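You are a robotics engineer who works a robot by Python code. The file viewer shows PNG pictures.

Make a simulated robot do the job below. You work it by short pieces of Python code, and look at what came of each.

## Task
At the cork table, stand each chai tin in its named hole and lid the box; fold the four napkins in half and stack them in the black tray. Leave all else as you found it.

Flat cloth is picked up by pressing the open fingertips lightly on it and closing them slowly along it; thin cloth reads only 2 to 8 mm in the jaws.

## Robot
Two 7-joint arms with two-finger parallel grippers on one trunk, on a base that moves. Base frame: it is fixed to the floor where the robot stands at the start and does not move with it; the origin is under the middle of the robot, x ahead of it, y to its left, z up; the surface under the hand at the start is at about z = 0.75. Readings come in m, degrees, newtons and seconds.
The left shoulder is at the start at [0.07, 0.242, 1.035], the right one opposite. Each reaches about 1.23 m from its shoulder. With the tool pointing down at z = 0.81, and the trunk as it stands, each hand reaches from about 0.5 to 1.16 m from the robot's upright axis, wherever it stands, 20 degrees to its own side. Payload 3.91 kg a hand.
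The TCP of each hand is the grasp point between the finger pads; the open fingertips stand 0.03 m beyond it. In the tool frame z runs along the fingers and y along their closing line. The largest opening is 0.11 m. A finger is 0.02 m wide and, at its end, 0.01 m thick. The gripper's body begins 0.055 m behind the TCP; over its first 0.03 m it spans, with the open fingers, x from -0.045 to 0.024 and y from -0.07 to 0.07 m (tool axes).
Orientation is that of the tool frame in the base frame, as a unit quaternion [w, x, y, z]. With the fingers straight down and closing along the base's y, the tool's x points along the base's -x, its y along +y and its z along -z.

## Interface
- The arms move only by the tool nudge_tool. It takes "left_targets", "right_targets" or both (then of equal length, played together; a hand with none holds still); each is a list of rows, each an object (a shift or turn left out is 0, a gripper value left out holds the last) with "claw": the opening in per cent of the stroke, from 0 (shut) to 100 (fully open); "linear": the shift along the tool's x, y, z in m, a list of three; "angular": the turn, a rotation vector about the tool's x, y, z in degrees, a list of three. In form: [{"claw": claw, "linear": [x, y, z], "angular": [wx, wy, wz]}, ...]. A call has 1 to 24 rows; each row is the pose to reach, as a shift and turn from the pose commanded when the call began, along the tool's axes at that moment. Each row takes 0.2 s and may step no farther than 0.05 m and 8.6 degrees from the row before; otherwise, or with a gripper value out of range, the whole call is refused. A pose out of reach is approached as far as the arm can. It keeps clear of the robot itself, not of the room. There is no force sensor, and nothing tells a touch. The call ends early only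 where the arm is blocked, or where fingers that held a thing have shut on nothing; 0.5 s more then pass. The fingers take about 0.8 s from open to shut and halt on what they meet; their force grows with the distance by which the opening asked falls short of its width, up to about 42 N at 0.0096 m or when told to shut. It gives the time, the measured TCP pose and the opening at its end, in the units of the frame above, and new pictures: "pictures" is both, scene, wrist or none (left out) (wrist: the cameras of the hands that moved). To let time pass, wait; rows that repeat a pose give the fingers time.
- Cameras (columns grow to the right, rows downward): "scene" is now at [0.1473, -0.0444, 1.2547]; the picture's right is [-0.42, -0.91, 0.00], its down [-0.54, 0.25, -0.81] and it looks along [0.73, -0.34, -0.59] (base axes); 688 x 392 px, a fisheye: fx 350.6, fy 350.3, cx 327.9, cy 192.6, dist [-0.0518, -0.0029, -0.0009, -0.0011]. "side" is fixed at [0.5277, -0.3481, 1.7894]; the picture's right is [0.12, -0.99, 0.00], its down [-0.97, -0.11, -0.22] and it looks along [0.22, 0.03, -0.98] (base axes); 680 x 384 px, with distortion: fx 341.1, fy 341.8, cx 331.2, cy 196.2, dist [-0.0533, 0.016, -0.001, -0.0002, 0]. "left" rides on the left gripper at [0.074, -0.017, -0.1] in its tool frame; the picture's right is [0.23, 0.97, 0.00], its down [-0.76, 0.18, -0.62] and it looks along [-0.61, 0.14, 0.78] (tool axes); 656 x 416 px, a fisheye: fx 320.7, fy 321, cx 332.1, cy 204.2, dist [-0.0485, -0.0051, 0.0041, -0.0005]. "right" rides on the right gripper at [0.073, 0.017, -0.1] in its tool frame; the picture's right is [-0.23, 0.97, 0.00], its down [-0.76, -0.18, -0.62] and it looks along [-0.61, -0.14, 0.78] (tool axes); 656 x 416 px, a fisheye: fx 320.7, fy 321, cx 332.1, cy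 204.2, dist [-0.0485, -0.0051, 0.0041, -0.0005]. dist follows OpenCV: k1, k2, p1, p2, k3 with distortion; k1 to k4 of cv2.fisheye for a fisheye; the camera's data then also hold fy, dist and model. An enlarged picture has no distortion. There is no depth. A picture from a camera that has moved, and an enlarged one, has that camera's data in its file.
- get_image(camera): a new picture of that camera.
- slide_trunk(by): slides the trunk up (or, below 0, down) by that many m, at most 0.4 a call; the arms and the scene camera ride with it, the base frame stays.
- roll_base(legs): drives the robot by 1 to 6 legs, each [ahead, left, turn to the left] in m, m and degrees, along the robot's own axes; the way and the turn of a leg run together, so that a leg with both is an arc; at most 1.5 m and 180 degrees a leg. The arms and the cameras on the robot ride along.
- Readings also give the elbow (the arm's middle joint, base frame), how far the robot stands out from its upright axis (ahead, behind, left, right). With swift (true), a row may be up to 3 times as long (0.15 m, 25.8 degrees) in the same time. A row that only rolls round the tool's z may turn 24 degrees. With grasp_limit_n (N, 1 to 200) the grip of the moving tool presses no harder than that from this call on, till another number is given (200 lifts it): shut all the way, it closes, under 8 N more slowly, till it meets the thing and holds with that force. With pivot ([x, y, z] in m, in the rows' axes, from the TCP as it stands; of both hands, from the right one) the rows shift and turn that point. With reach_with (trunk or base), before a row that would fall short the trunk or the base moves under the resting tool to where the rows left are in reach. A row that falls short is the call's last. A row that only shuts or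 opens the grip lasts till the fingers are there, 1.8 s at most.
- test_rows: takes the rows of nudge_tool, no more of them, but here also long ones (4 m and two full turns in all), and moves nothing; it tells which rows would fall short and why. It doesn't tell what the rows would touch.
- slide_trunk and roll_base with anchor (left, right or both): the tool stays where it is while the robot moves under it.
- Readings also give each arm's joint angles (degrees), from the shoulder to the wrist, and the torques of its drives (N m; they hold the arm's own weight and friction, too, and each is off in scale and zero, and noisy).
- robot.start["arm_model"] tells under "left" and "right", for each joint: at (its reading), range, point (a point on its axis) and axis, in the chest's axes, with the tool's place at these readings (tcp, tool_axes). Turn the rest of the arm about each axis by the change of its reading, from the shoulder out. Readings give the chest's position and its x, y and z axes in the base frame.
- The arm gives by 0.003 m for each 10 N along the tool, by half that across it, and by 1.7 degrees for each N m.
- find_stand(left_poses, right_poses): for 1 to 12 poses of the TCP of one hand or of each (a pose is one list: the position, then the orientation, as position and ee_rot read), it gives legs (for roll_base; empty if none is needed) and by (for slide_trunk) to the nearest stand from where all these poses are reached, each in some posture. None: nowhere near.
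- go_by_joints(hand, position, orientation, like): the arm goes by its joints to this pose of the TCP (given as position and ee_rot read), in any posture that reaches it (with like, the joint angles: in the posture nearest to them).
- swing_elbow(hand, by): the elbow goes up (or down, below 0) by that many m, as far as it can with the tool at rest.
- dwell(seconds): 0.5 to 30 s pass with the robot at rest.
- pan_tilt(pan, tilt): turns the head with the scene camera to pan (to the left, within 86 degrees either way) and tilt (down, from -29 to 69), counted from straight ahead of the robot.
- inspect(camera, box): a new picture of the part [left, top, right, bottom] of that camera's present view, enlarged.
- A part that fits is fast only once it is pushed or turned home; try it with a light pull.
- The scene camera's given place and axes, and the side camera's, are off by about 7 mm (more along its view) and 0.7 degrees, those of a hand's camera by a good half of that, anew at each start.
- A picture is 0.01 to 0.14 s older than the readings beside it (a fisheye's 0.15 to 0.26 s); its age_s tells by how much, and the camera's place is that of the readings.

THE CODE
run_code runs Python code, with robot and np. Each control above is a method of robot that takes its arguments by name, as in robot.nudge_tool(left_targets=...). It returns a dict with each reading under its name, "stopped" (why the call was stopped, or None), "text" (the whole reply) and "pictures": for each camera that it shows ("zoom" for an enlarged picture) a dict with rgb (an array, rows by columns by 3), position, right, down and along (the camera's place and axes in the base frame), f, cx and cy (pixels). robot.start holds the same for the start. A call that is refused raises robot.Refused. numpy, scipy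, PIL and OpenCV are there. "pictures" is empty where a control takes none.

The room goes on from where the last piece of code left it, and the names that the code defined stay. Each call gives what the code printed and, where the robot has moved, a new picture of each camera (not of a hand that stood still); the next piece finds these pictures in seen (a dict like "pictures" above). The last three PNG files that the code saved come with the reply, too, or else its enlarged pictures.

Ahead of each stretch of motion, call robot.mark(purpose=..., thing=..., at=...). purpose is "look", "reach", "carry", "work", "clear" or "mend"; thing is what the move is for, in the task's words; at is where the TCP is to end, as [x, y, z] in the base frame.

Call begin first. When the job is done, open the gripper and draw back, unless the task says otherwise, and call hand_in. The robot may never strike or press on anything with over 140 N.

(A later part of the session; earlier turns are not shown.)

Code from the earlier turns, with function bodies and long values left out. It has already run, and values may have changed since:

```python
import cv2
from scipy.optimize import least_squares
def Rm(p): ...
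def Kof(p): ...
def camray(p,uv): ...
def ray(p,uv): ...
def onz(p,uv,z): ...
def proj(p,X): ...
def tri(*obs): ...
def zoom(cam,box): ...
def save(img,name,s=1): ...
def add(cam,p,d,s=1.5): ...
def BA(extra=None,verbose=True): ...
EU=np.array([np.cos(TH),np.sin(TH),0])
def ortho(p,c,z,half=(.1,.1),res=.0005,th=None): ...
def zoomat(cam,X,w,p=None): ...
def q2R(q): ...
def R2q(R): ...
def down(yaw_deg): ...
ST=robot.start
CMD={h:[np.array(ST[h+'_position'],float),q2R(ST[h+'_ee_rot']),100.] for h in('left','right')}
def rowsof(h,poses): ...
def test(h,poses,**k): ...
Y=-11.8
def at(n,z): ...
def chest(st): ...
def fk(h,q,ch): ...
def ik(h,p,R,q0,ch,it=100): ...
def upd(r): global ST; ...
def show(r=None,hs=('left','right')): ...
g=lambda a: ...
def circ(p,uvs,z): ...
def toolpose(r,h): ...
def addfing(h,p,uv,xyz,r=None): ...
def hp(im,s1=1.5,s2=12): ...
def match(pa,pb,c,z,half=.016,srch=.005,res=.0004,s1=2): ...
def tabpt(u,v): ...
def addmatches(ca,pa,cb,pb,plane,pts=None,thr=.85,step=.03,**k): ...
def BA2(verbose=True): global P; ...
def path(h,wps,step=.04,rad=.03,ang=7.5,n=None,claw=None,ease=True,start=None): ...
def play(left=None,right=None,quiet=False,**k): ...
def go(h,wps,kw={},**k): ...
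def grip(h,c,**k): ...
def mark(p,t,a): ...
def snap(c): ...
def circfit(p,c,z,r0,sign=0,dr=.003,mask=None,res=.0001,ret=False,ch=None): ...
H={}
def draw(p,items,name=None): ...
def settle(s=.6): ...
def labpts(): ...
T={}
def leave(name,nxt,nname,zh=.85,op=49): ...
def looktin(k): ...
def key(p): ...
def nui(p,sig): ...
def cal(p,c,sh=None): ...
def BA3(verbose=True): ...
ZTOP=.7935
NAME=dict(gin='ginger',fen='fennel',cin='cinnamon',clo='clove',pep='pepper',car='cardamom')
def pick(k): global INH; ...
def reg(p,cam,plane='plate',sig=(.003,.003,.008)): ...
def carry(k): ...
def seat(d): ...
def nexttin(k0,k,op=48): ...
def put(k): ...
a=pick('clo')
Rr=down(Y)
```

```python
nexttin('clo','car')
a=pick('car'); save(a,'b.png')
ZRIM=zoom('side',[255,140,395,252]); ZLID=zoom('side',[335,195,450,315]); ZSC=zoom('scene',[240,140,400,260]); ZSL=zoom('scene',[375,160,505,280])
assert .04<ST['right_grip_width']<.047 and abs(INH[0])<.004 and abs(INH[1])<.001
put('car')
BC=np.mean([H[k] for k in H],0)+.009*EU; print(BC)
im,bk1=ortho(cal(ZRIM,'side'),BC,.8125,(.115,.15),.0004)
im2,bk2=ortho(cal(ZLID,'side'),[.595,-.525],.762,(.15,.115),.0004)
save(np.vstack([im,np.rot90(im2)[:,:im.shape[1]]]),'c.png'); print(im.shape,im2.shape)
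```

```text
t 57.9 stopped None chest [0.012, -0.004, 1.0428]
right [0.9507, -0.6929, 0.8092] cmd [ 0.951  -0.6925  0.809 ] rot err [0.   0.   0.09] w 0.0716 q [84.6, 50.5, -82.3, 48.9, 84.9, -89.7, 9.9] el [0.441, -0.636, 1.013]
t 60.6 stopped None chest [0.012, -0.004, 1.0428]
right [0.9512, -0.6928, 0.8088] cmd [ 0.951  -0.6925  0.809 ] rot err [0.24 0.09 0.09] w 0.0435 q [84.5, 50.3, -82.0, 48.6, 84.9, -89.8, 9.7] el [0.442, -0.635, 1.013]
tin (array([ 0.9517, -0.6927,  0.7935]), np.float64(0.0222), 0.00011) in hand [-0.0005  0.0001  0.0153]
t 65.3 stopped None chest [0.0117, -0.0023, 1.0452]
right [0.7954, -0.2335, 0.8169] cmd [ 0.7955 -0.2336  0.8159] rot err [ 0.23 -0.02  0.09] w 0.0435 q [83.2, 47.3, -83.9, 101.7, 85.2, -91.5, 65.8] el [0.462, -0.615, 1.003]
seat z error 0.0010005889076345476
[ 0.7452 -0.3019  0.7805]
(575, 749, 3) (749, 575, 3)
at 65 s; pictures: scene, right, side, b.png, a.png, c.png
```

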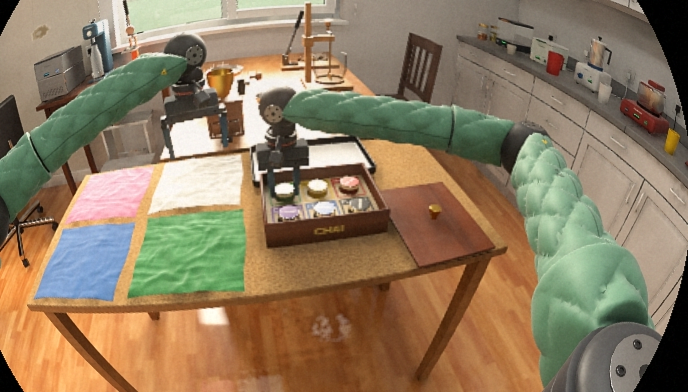

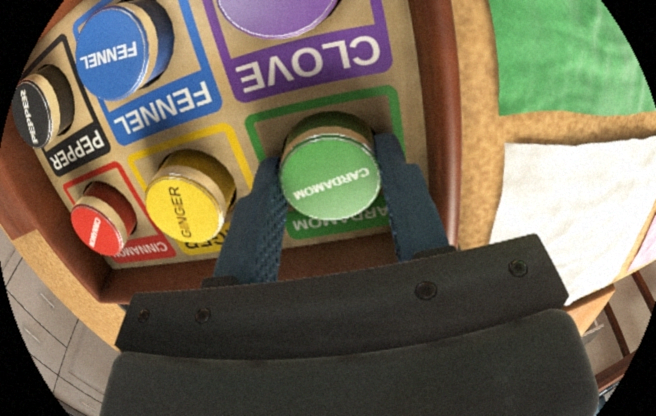

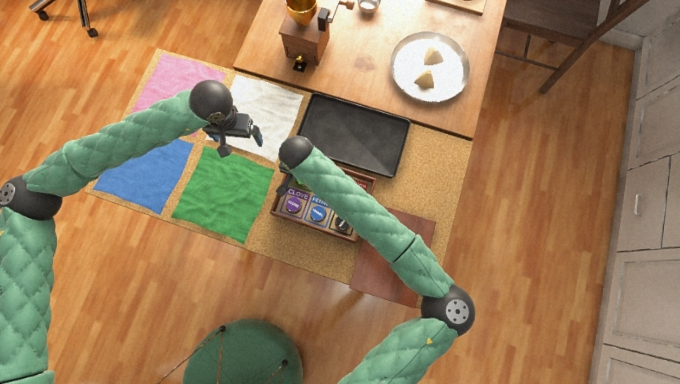

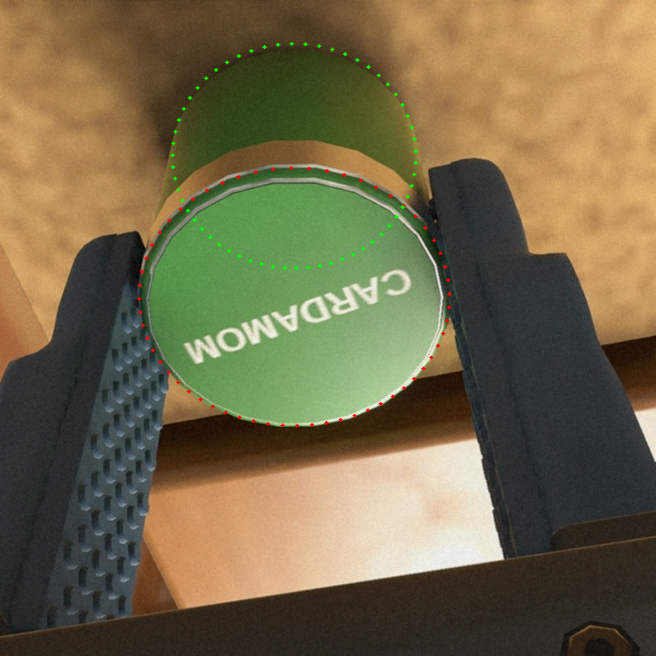

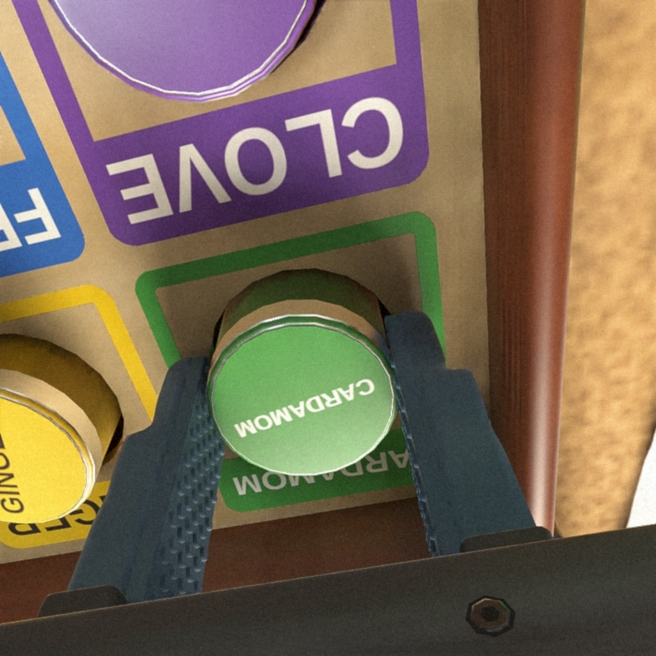

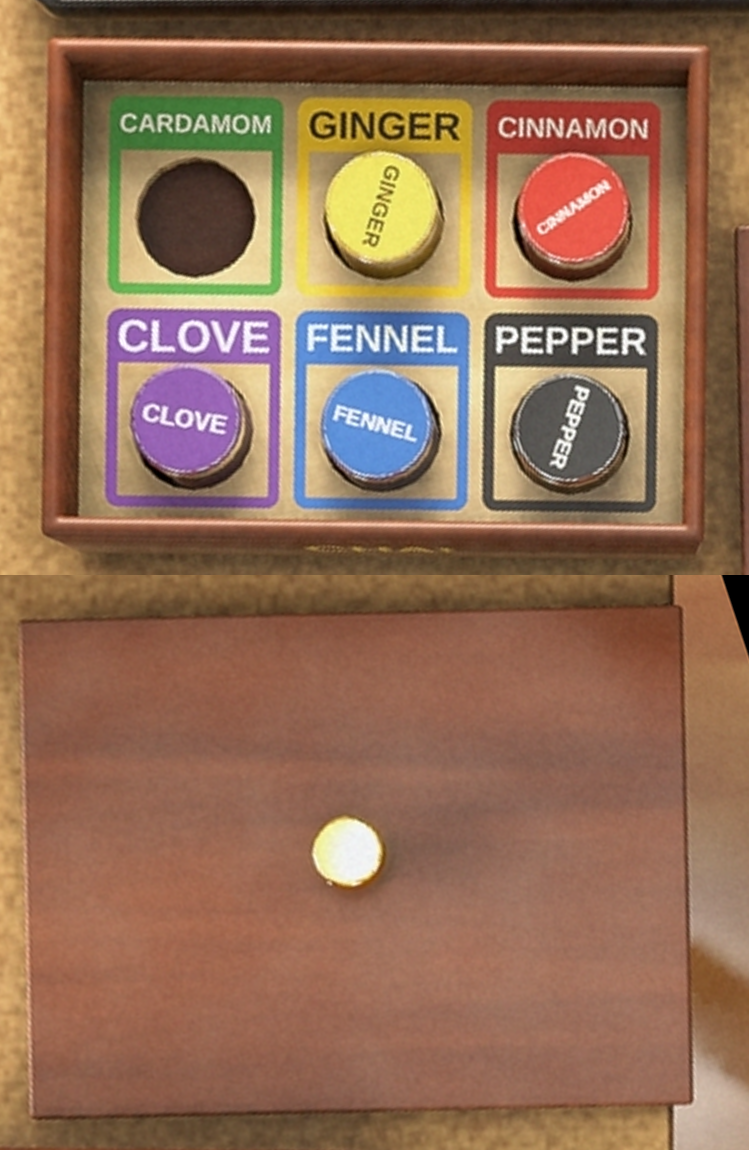

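```python
def rectfit(p,c,ang,half,z,sides='all',dr=.003,sign=0,frac=.85,ret=False):
    """fit outer edges of a rectangle (ang = direction of the first half axis)"""
    img=cv2.GaussianBlur(p['rgb'].astype(np.float32),(0,0),.8); x=np.r_[c[:2],np.radians(ang),half]; Hh,W=img.shape[:2]
    for it in range(3):
        e1=np.array([np.cos(x[2]),np.sin(x[2])]);e2=np.array([-e1[1],e1[0]]); E=[];S=[]
        for si,(n,t,hn,ht) in enumerate(((e1,e2,x[3],x[4]),(-e1,e2,x[3],x[4]),(e2,e1,x[4],x[3]),(-e2,e1,x[4],x[3]))):
            if sides!='all' and si not in sides: continue
            s=np.linspace(-frac,frac,40)*ht; rr=np.arange(hn-dr,hn+dr,.0001)
            X=x[:2]+s[:,None,None]*t+rr[None,:,None]*n; X3=np.concatenate([X,np.full(X.shape[:2]+(1,),z)],-1)
            uv=proj(p,X3.reshape(-1,3)).reshape(40,-1,2).astype(np.float32)
            I=cv2.remap(img,uv[...,0],uv[...,1],cv2.INTER_LINEAR); g=np.linalg.norm(np.diff(cv2.GaussianBlur(I,(7,1),2),axis=1),axis=2)
            ok=(uv[...,0].min(1)>2)&(uv[...,0].max(1)<W-2)&(uv[...,1].min(1)>2)&(uv[...,1].max(1)<Hh-2)
            E.append(X[np.arange(40),g.argmax(1)][ok]); S+=[si]*ok.sum()
        E=np.vstack(E);S=np.array(S)
        def f(y):
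            e1=np.array([np.cos(y[2]),np.sin(y[2])]);e2=np.array([-e1[1],e1[0]]); N=np.array([e1,-e1,e2,-e2])[S]
            return np.r_[((E-y[:2])*N).sum(1)-np.where(S<2,y[3],y[4]),(y[3:]-half)*(.3 if sides=='all' else 10)]
        s=least_squares(f,x,loss='cauchy',f_scale=.0003,x_scale=.001); x=s.x
    return x[:2],np.degrees(x[2]),x[3:],np.median(abs(s.fun))
bc=bk1(376,289.5); lc=bk2(287.5,357.5); print(bc,lc)
print('lid',rectfit(cal(ZLID,'side'),lc,-10.5,[.1325,.0995],.762))
print('box',rectfit(cal(ZRIM,'side'),bc,77.6,[.1325,.0995],.8115,dr=.002))
print('holes dir',np.degrees(np.arctan2(*((H['hcar']+H['hclo']-H['hcin']-H['hpep'])[1::-1]))))
print('knob',circfit(cal(ZLID,'side'),lc,.791,.0135))
save(ZSL['rgb'],'a.png'); save(ZSC['rgb'],'b.png')
print(test('right',[(np.r_[CMD['right'][0][:2],.88],down(Y)),(np.r_[lc[:2],.88],down(-10.5)),(np.r_[lc[:2],.8],down(-10.5)),(np.r_[lc[:2],.9],down(-10.5)),(np.r_[bc[:2],.9],down(77.6)),(np.r_[bc[:2],.855],down(77.6))]))
```

```text
[ 0.7444 -0.3021  0.8125] [ 0.6019 -0.5264  0.762 ]
lid (array([ 0.6018, -0.5265]), np.float64(-10.47626895616964), array([0.1321, 0.0986]), np.float64(0.00013796744120406212))
box (array([ 0.7468, -0.3013]), np.float64(77.46821205084761), array([0.1317, 0.097 ]), np.float64(0.00014421462377688793))
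holes dir 77.53146071652624
knob (array([ 0.603 , -0.5261,  0.791 ]), np.float64(0.0129), 0.00019)
every row is in reach
at 65 s; pictures: scene, side, a.png, b.png
```

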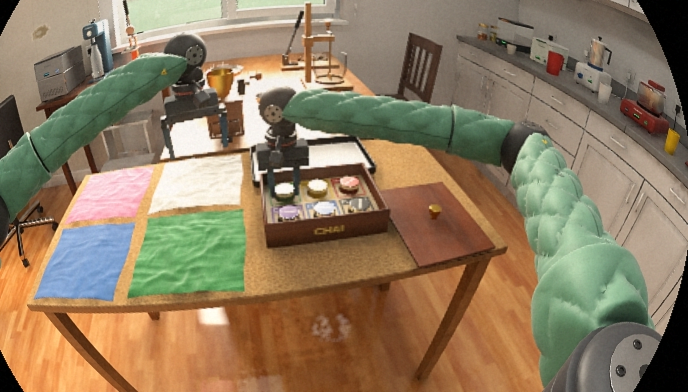

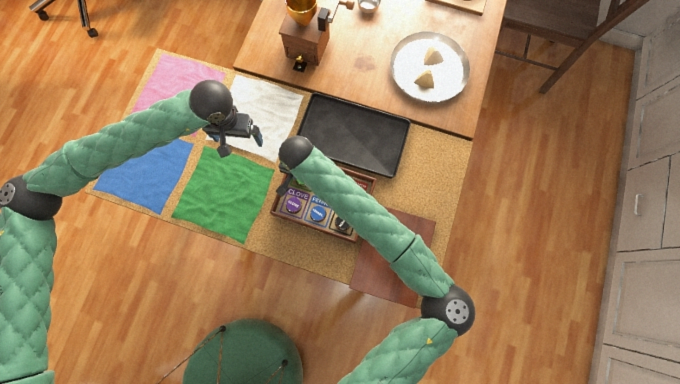

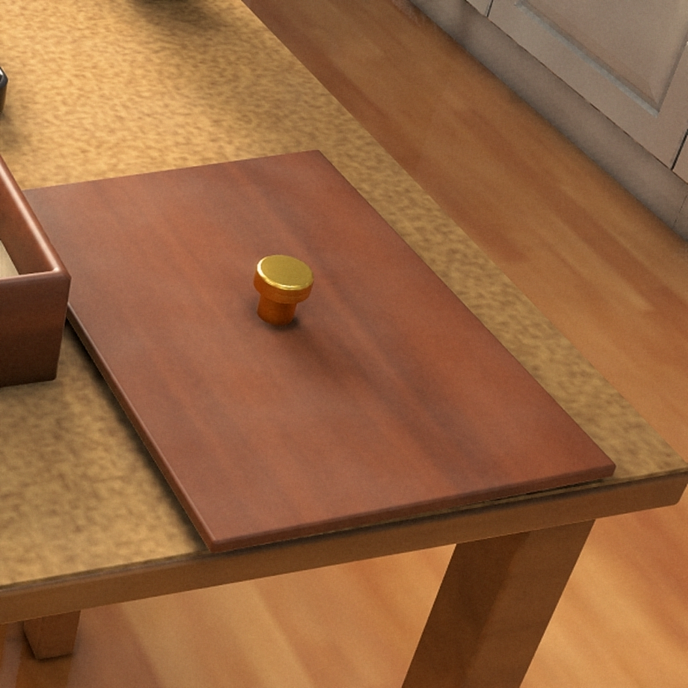

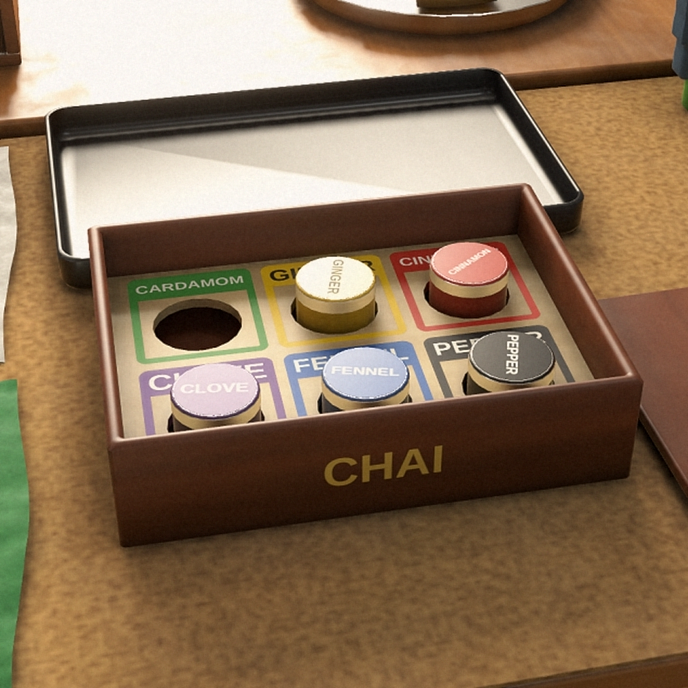

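```python
p,R,_=CMD['right']; t=np.array([.6025,-.5263,.80]); RL=down(-10.5)
mark('clear','cardamom chai tin',np.r_[p[:2],.87])
play(right=[(p,R,48)],quiet=True)
mark('reach','lid of the box',t)
go('right',[(np.r_[p[:2],.85],None,48),(np.r_[p[:2],.88],None,48),(np.r_[t[:2],.88],RL,46),(t,RL,46)],rad=.028,step=.045)
grip('right',0,grasp_limit_n=35)
L1=snap('right'); L1st=ST; L1z=zoom('right',[250,90,410,250])
print(circfit(cal(L1z,'right'),t,.791,.0135,dr=.002))
ZALL=zoom('side',[255,140,395,252]); save(ZALL['rgb'],'a.png'); save(L1z['rgb'],'b.png')
```

```text
t 68.8 stopped None chest [0.0092, -0.0042, 1.0427]
right [0.6018, -0.5262, 0.7999] cmd [ 0.6025 -0.5263  0.8   ] rot err [ 0.11 -0.01 -0.17] w 0.0525 q [79.3, 83.9, -83.9, 118.7, 86.4, -86.2, 45.5] el [0.162, -0.776, 1.03]
t 70.1 stopped None chest [0.0093, -0.004, 1.0426]
right [0.6022, -0.5264, 0.8001] cmd [ 0.6025 -0.5263  0.8   ] rot err [ 0.25  0.21 -0.05] w 0.0271 q [79.3, 83.9, -83.8, 118.6, 86.7, -86.2, 45.3] el [0.163, -0.776, 1.03]
(array([ 0.6019, -0.5261,  0.791 ]), np.float64(0.0134), 0.00025)
at 70 s; pictures: scene, right, side, a.png, b.png
```

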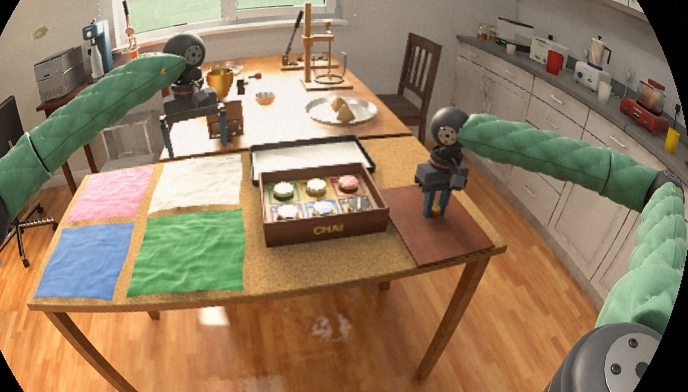

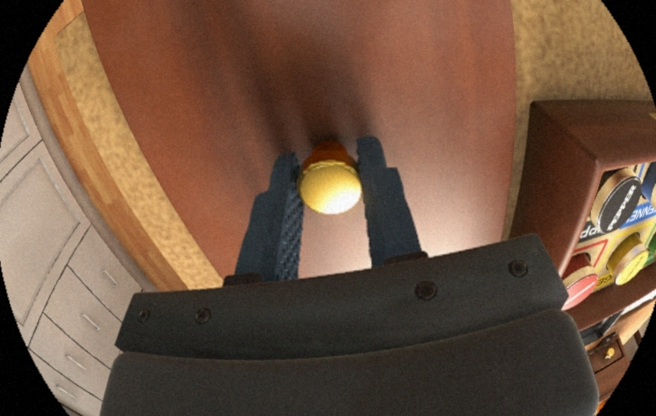

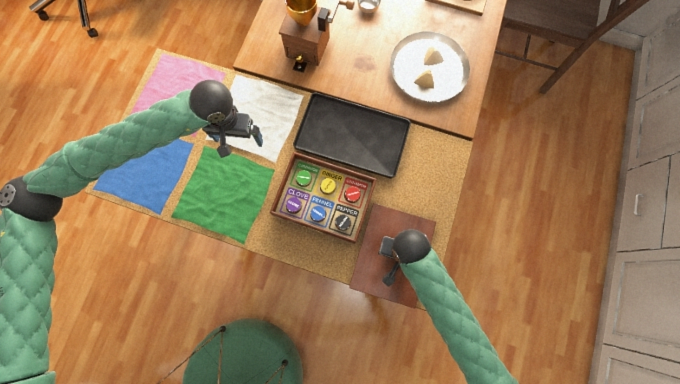

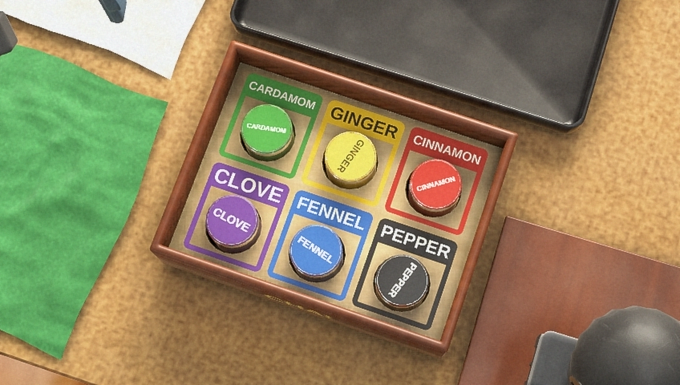

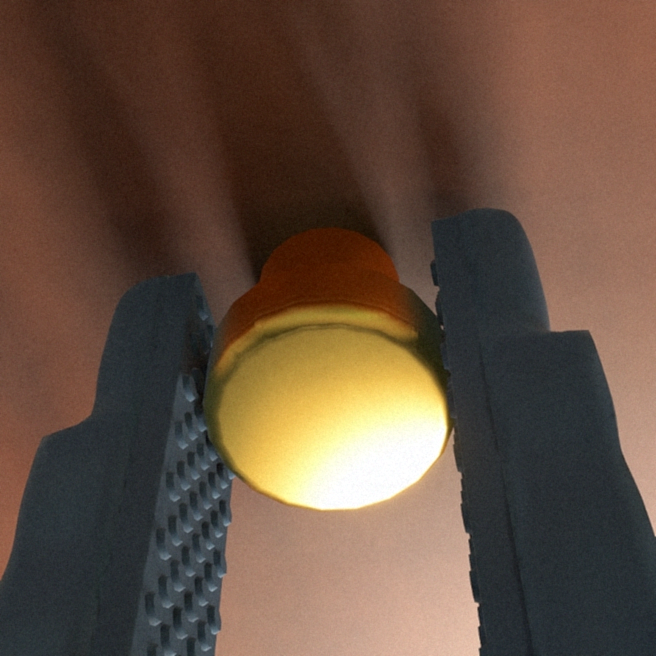

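```python
ZTR=zoom('side',[285,80,425,190]); ZTS=zoom('scene',[235,110,385,200]); ZFT=zoom('side',[230,0,500,150]); ZFS=zoom('scene',[150,50,400,180])
zl=zoom('side',[335,195,450,315]); o=rectfit(cal(zl,'side'),lc,-10.5,[.1321,.0986],.762); print('lid',o)
lid_c=np.r_[o[0],.762]; lid_a=o[1]
p0,R0=toolpose(ST,'right'); LIN=R0.inv().apply(lid_c-p0); print(LIN)
BOXC=np.array([.7450,-.3018]); BOXA=77.5
RP=down(-10.5+BOXA-lid_a); hv=np.r_[BOXC-RP.apply(LIN)[:2],.874]
p=CMD['right'][0]
mark('carry','lid of the box',np.r_[hv[:2],.857])
a=path('right',[(np.r_[p[:2],.893],),(np.r_[hv[:2],.893],RP),(np.r_[hv[:2],.88],RP)],rad=.015,step=.035,ang=7.5)
play(right=a+[(np.r_[hv[:2],.8755],RP,0),(hv,RP,0)])
ZH=zoom('side',[255,130,395,252]); ZHS=zoom('scene',[240,130,410,260])
save(ZH['rgb'],'a.png'); save(ZHS['rgb'],'b.png')
```

```text
lid (array([ 0.6016, -0.5276]), np.float64(-10.477091176824446), array([0.1321, 0.0993]), np.float64(0.00017870389577868961))
[ 0.0002 -0.0014  0.0381]
t 74.1 stopped None chest [0.0116, -0.0029, 1.0414]
right [0.7444, -0.3011, 0.8742] cmd [ 0.7437 -0.3013  0.874 ] rot err [0.18 0.14 0.18] w 0.0271 q [86.7, 56.2, -82.3, 108.9, 89.5, -95.0, -25.0] el [0.402, -0.671, 1.028]
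at 74 s; pictures: scene, right, side, a.png, b.png
```

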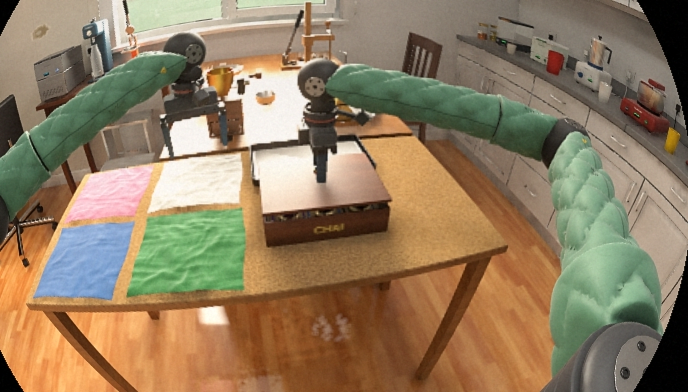

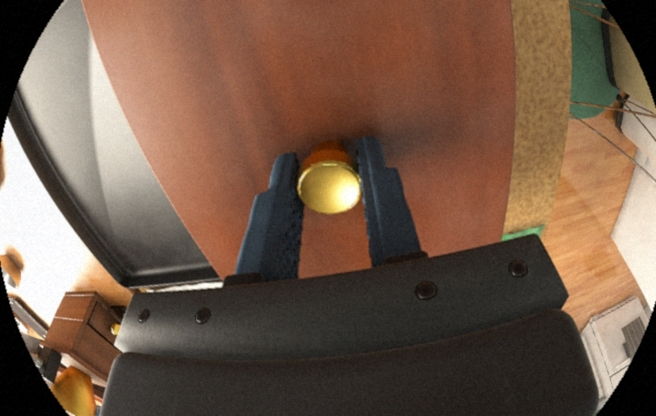

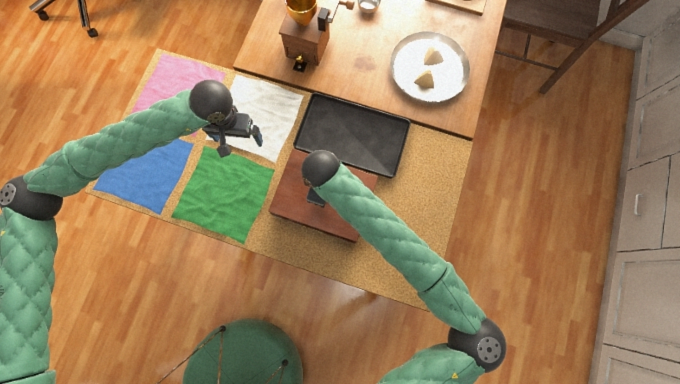

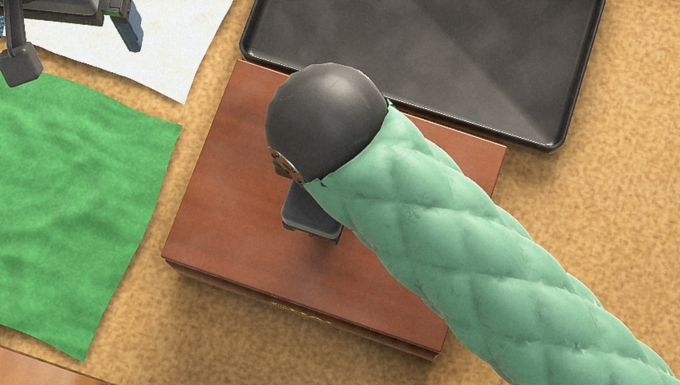

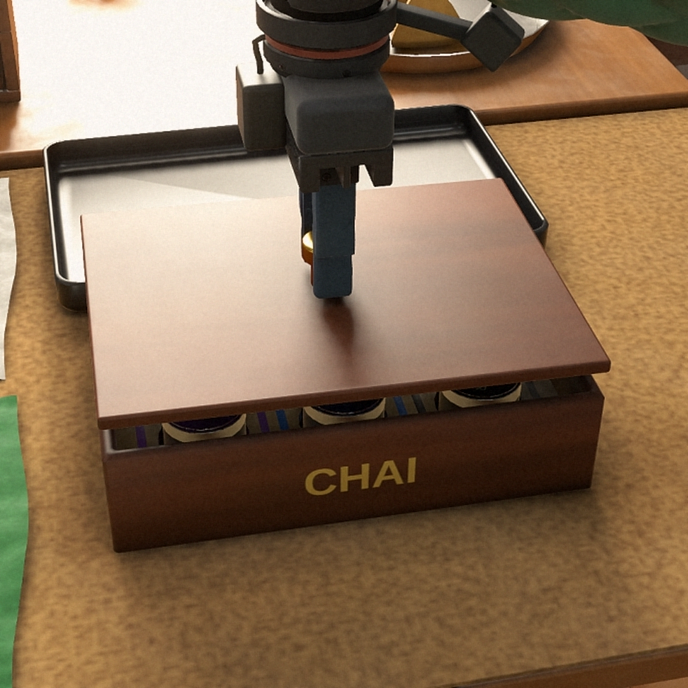

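```python
a,b=cal(ZH,'side'),cal(ZHS,'scene')
Cn=[tri((a,u),(b,v)) for u,v in(((237,60),(81,215)),((506,146),(503,178)),((440,352),(611,362)),((161,256),(97,418)))]
for c in Cn: print(c)
print(np.mean([c[0] for c in Cn],0))
for z in (.835,.836,.837):
    print(z,rectfit(a,BOXC,77.5,[.1321,.0986],z,dr=.002),rectfit(b,BOXC,77.5,[.1321,.0986],z,dr=.002))
im,bk=ortho(a,BOXC,.836,(.115,.15),.0004,th=np.radians(-12.5)); im2,_=ortho(cal(ZALL,'side'),BOXC,.8115,(.115,.15),.0004,th=np.radians(-12.5))
for i in(im,im2):
    cv2.rectangle(i,(375-330,287-247),(375+330,288+247),(0,255,255),1)
save(np.vstack([im,im2]),'a.png')
```

```text
(array([ 0.8676, -0.1947,  0.8387]), [0.0001, 0.0001])
(array([ 0.8127, -0.4529,  0.8362]), [0.0014, 0.0014])
(array([ 0.6192, -0.4099,  0.8349]), [0.0001, 0.0001])
(array([ 0.6761, -0.1517,  0.8383]), [0.0011, 0.0011])
[ 0.7439 -0.3023  0.837 ]
0.835 (array([ 0.7459, -0.3013]), np.float64(77.58330090647061), array([0.1322, 0.0992]), np.float64(0.0001990683423069156)) (array([ 0.7481, -0.3033]), np.float64(77.07650690068625), array([0.1322, 0.0991]), np.float64(0.00027438423000398365))
0.836 (array([ 0.7456, -0.3014]), np.float64(77.56482343809087), array([0.132 , 0.0991]), np.float64(0.00019256391107625587)) (array([ 0.7467, -0.3027]), np.float64(77.03962084295098), array([0.1319, 0.0988]), np.float64(0.00028226217159160044))
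0.837 (array([ 0.7453, -0.3014]), np.float64(77.55330314948652), array([0.1319, 0.099 ]), np.float64(0.00018927963092929545)) (array([ 0.7454, -0.3021]), np.float64(77.05233307655946), array([0.1316, 0.0987]), np.float64(0.0002991441652717697))
at 74 s; pictures: a.png
```

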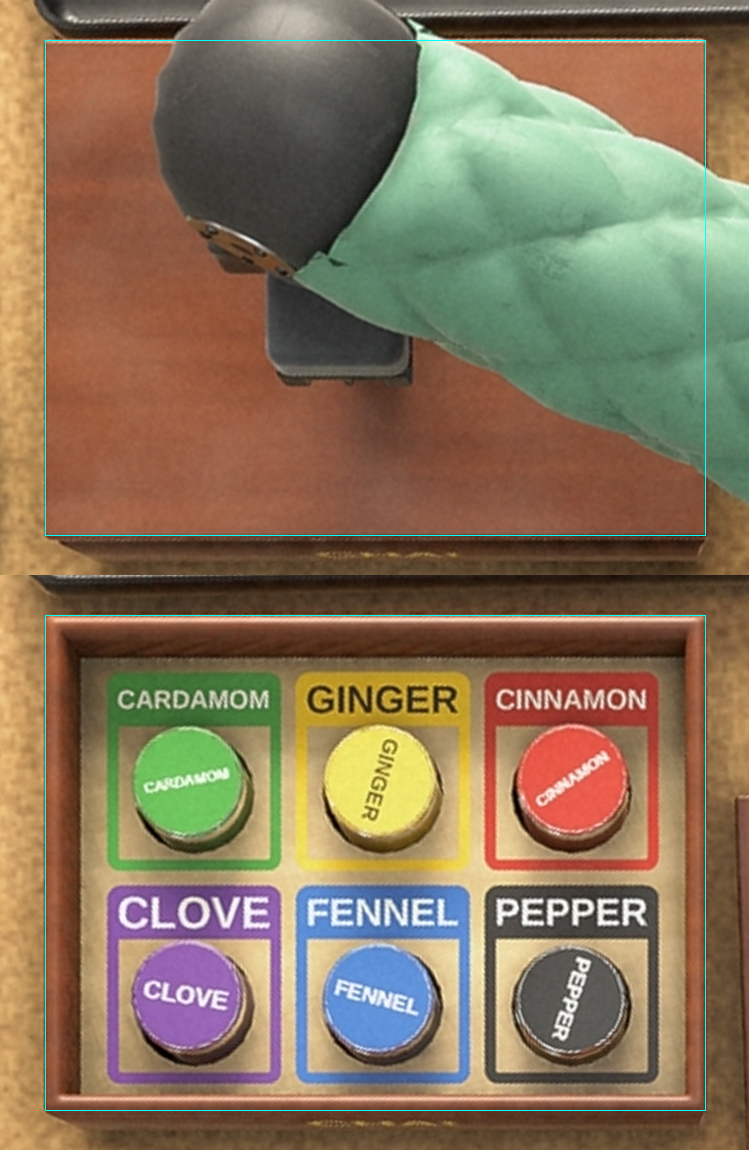

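```python
p=CMD['right'][0]+[0,-.0003,0]
play(right=[(np.r_[p[:2],z],RP,0) for z in(.867,.861,.856,.852)])
ZHS=zoom('scene',[250,150,400,260]); save(ZHS['rgb'],'b.png'); print(ST['right_joint torques'])
```

```text
t 75.2 stopped None chest [0.0101, -0.0025, 1.0419]
right [0.7439, -0.302, 0.858] cmd [ 0.7437 -0.3016  0.852 ] rot err [0.18 0.14 0.18] w 0.0271 q [85.4, 56.2, -82.5, 108.8, 88.4, -94.0, -25.2] el [0.401, -0.671, 1.021]
[35.3, 8.9, 12.15, -2.48, -0.3, 0.34, -0.03]
at 75 s; pictures: scene, right, side, b.png
```

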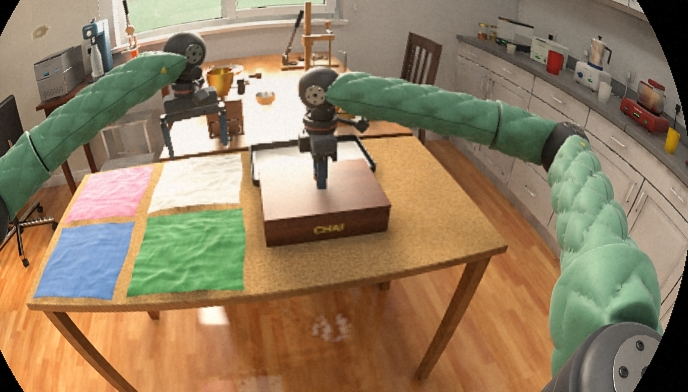

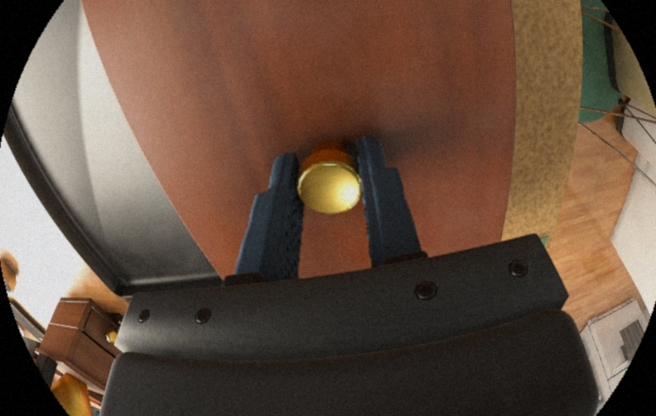

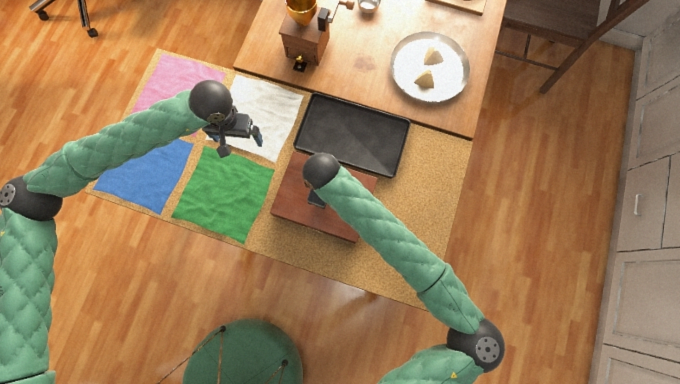

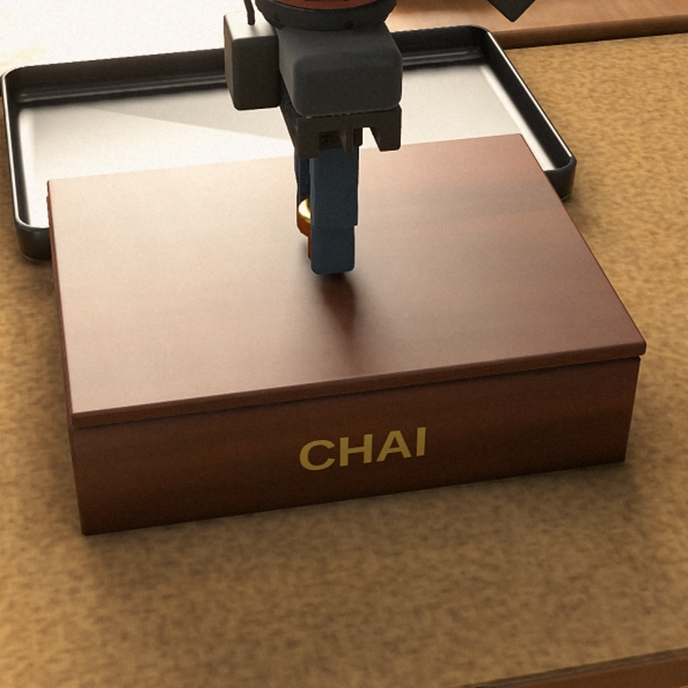

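```python
mark('work','lid of the box',CMD['right'][0])
r=upd(robot.dwell(seconds=.5)); show(r,['right'])
za=zoom('scene',[255,200,315,260]); zb=zoom('scene',[345,190,405,250]); save(np.hstack([za['rgb'],zb['rgb']]),'a.png')
ZH=zoom('side',[255,130,395,252]); ZHS=zoom('scene',[240,130,410,260])
for z in (.818,.819,.820,.821):
    print(z,rectfit(cal(ZH,'side'),BOXC,77.5,[.1321,.0986],z,dr=.002),rectfit(cal(ZHS,'scene'),BOXC,77.5,[.1321,.0986],z,dr=.002,sides=[0,1,3]))
save(ZH['rgb'],'b.png')
```

```text
t 75.7 stopped None chest [0.01, -0.0023, 1.0416]
right [0.7439, -0.302, 0.858] cmd [ 0.7437 -0.3016  0.852 ] rot err [0.18 0.14 0.18] w 0.0271 q [85.4, 56.2, -82.5, 108.7, 88.4, -94.0, -25.3] el [0.401, -0.672, 1.02]
0.818 (array([ 0.7455, -0.3024]), np.float64(77.66434998613717), array([0.1322, 0.0992]), np.float64(0.00018830180461867907)) (array([ 0.7482, -0.3051]), np.float64(77.75224600522208), array([0.1326, 0.0986]), np.float64(0.00014841246707547606))
0.819 (array([ 0.7454, -0.3024]), np.float64(77.65951260026594), array([0.1321, 0.0992]), np.float64(0.00018297879724379004)) (array([ 0.7467, -0.3045]), np.float64(77.76711085533653), array([0.1323, 0.0986]), np.float64(0.00017745181605572508))
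0.82 (array([ 0.7451, -0.3025]), np.float64(77.67290017863623), array([0.132 , 0.0991]), np.float64(0.00019892598655716492)) (array([ 0.7451, -0.3038]), np.float64(77.7826088754708), array([0.132 , 0.0986]), np.float64(0.00015975236867567244))
0.821 (array([ 0.7449, -0.3025]), np.float64(77.65851554527407), array([0.1318, 0.099 ]), np.float64(0.00021646548904913354)) (array([ 0.7436, -0.3032]), np.float64(77.73311214686508), array([0.1317, 0.0986]), np.float64(0.00013800190865927153))
at 76 s; pictures: scene, side, a.png, b.png
```

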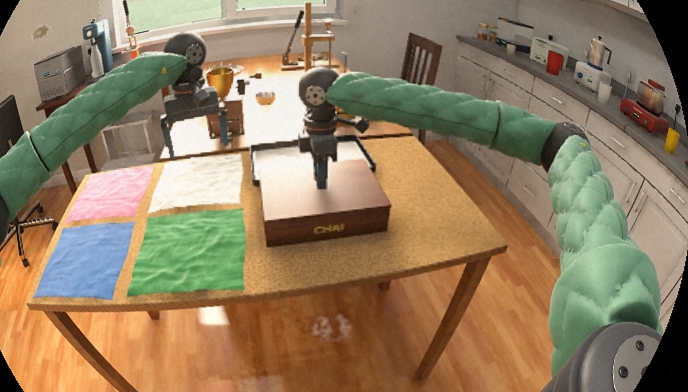

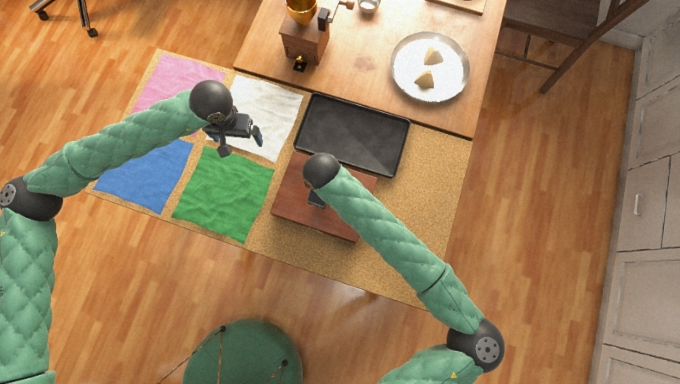

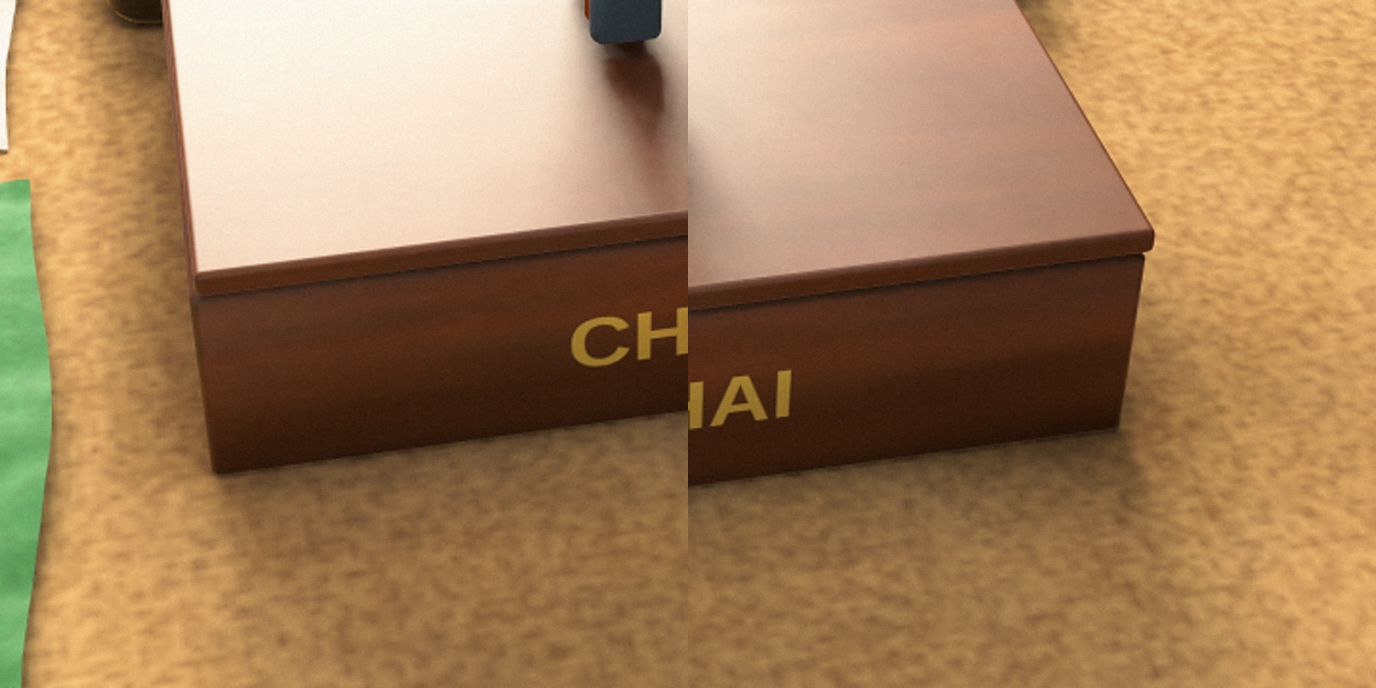

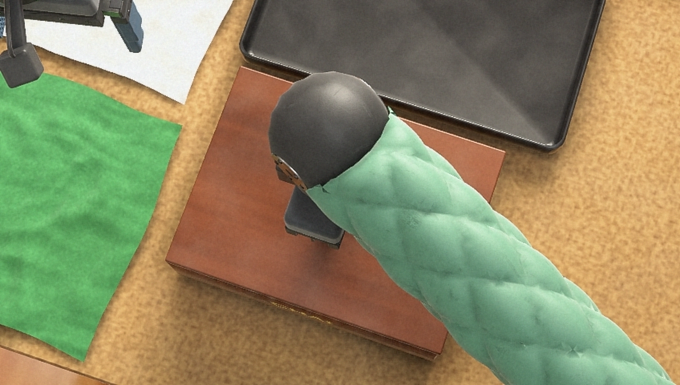

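```python
TH=np.radians(-11.8)
im,bkT=ortho(cal(ZTR,'side'),[.95,-.35],.768,(.13,.19),.0005)
im2,_=ortho(cal(ZTS,'scene'),[.95,-.35],.768,(.13,.19),.0005)
save(np.vstack([im,im2]),'a.png')
save(np.vstack([cv2.resize(ZFT['rgb'],(1020,578)),cv2.resize(ZFS['rgb'][150:540],(1020,578))]),'b.png'); print(ZFS['rgb'].shape)
zg=zoom('side',[165,140,285,250]); im,bkG=ortho(cal(zg,'side'),[.727,.018],.749,(.15,.15),.0004); save(im,'c.png')
```

```text
(688, 688, 3)
at 76 s; pictures: a.png, b.png, c.png
```

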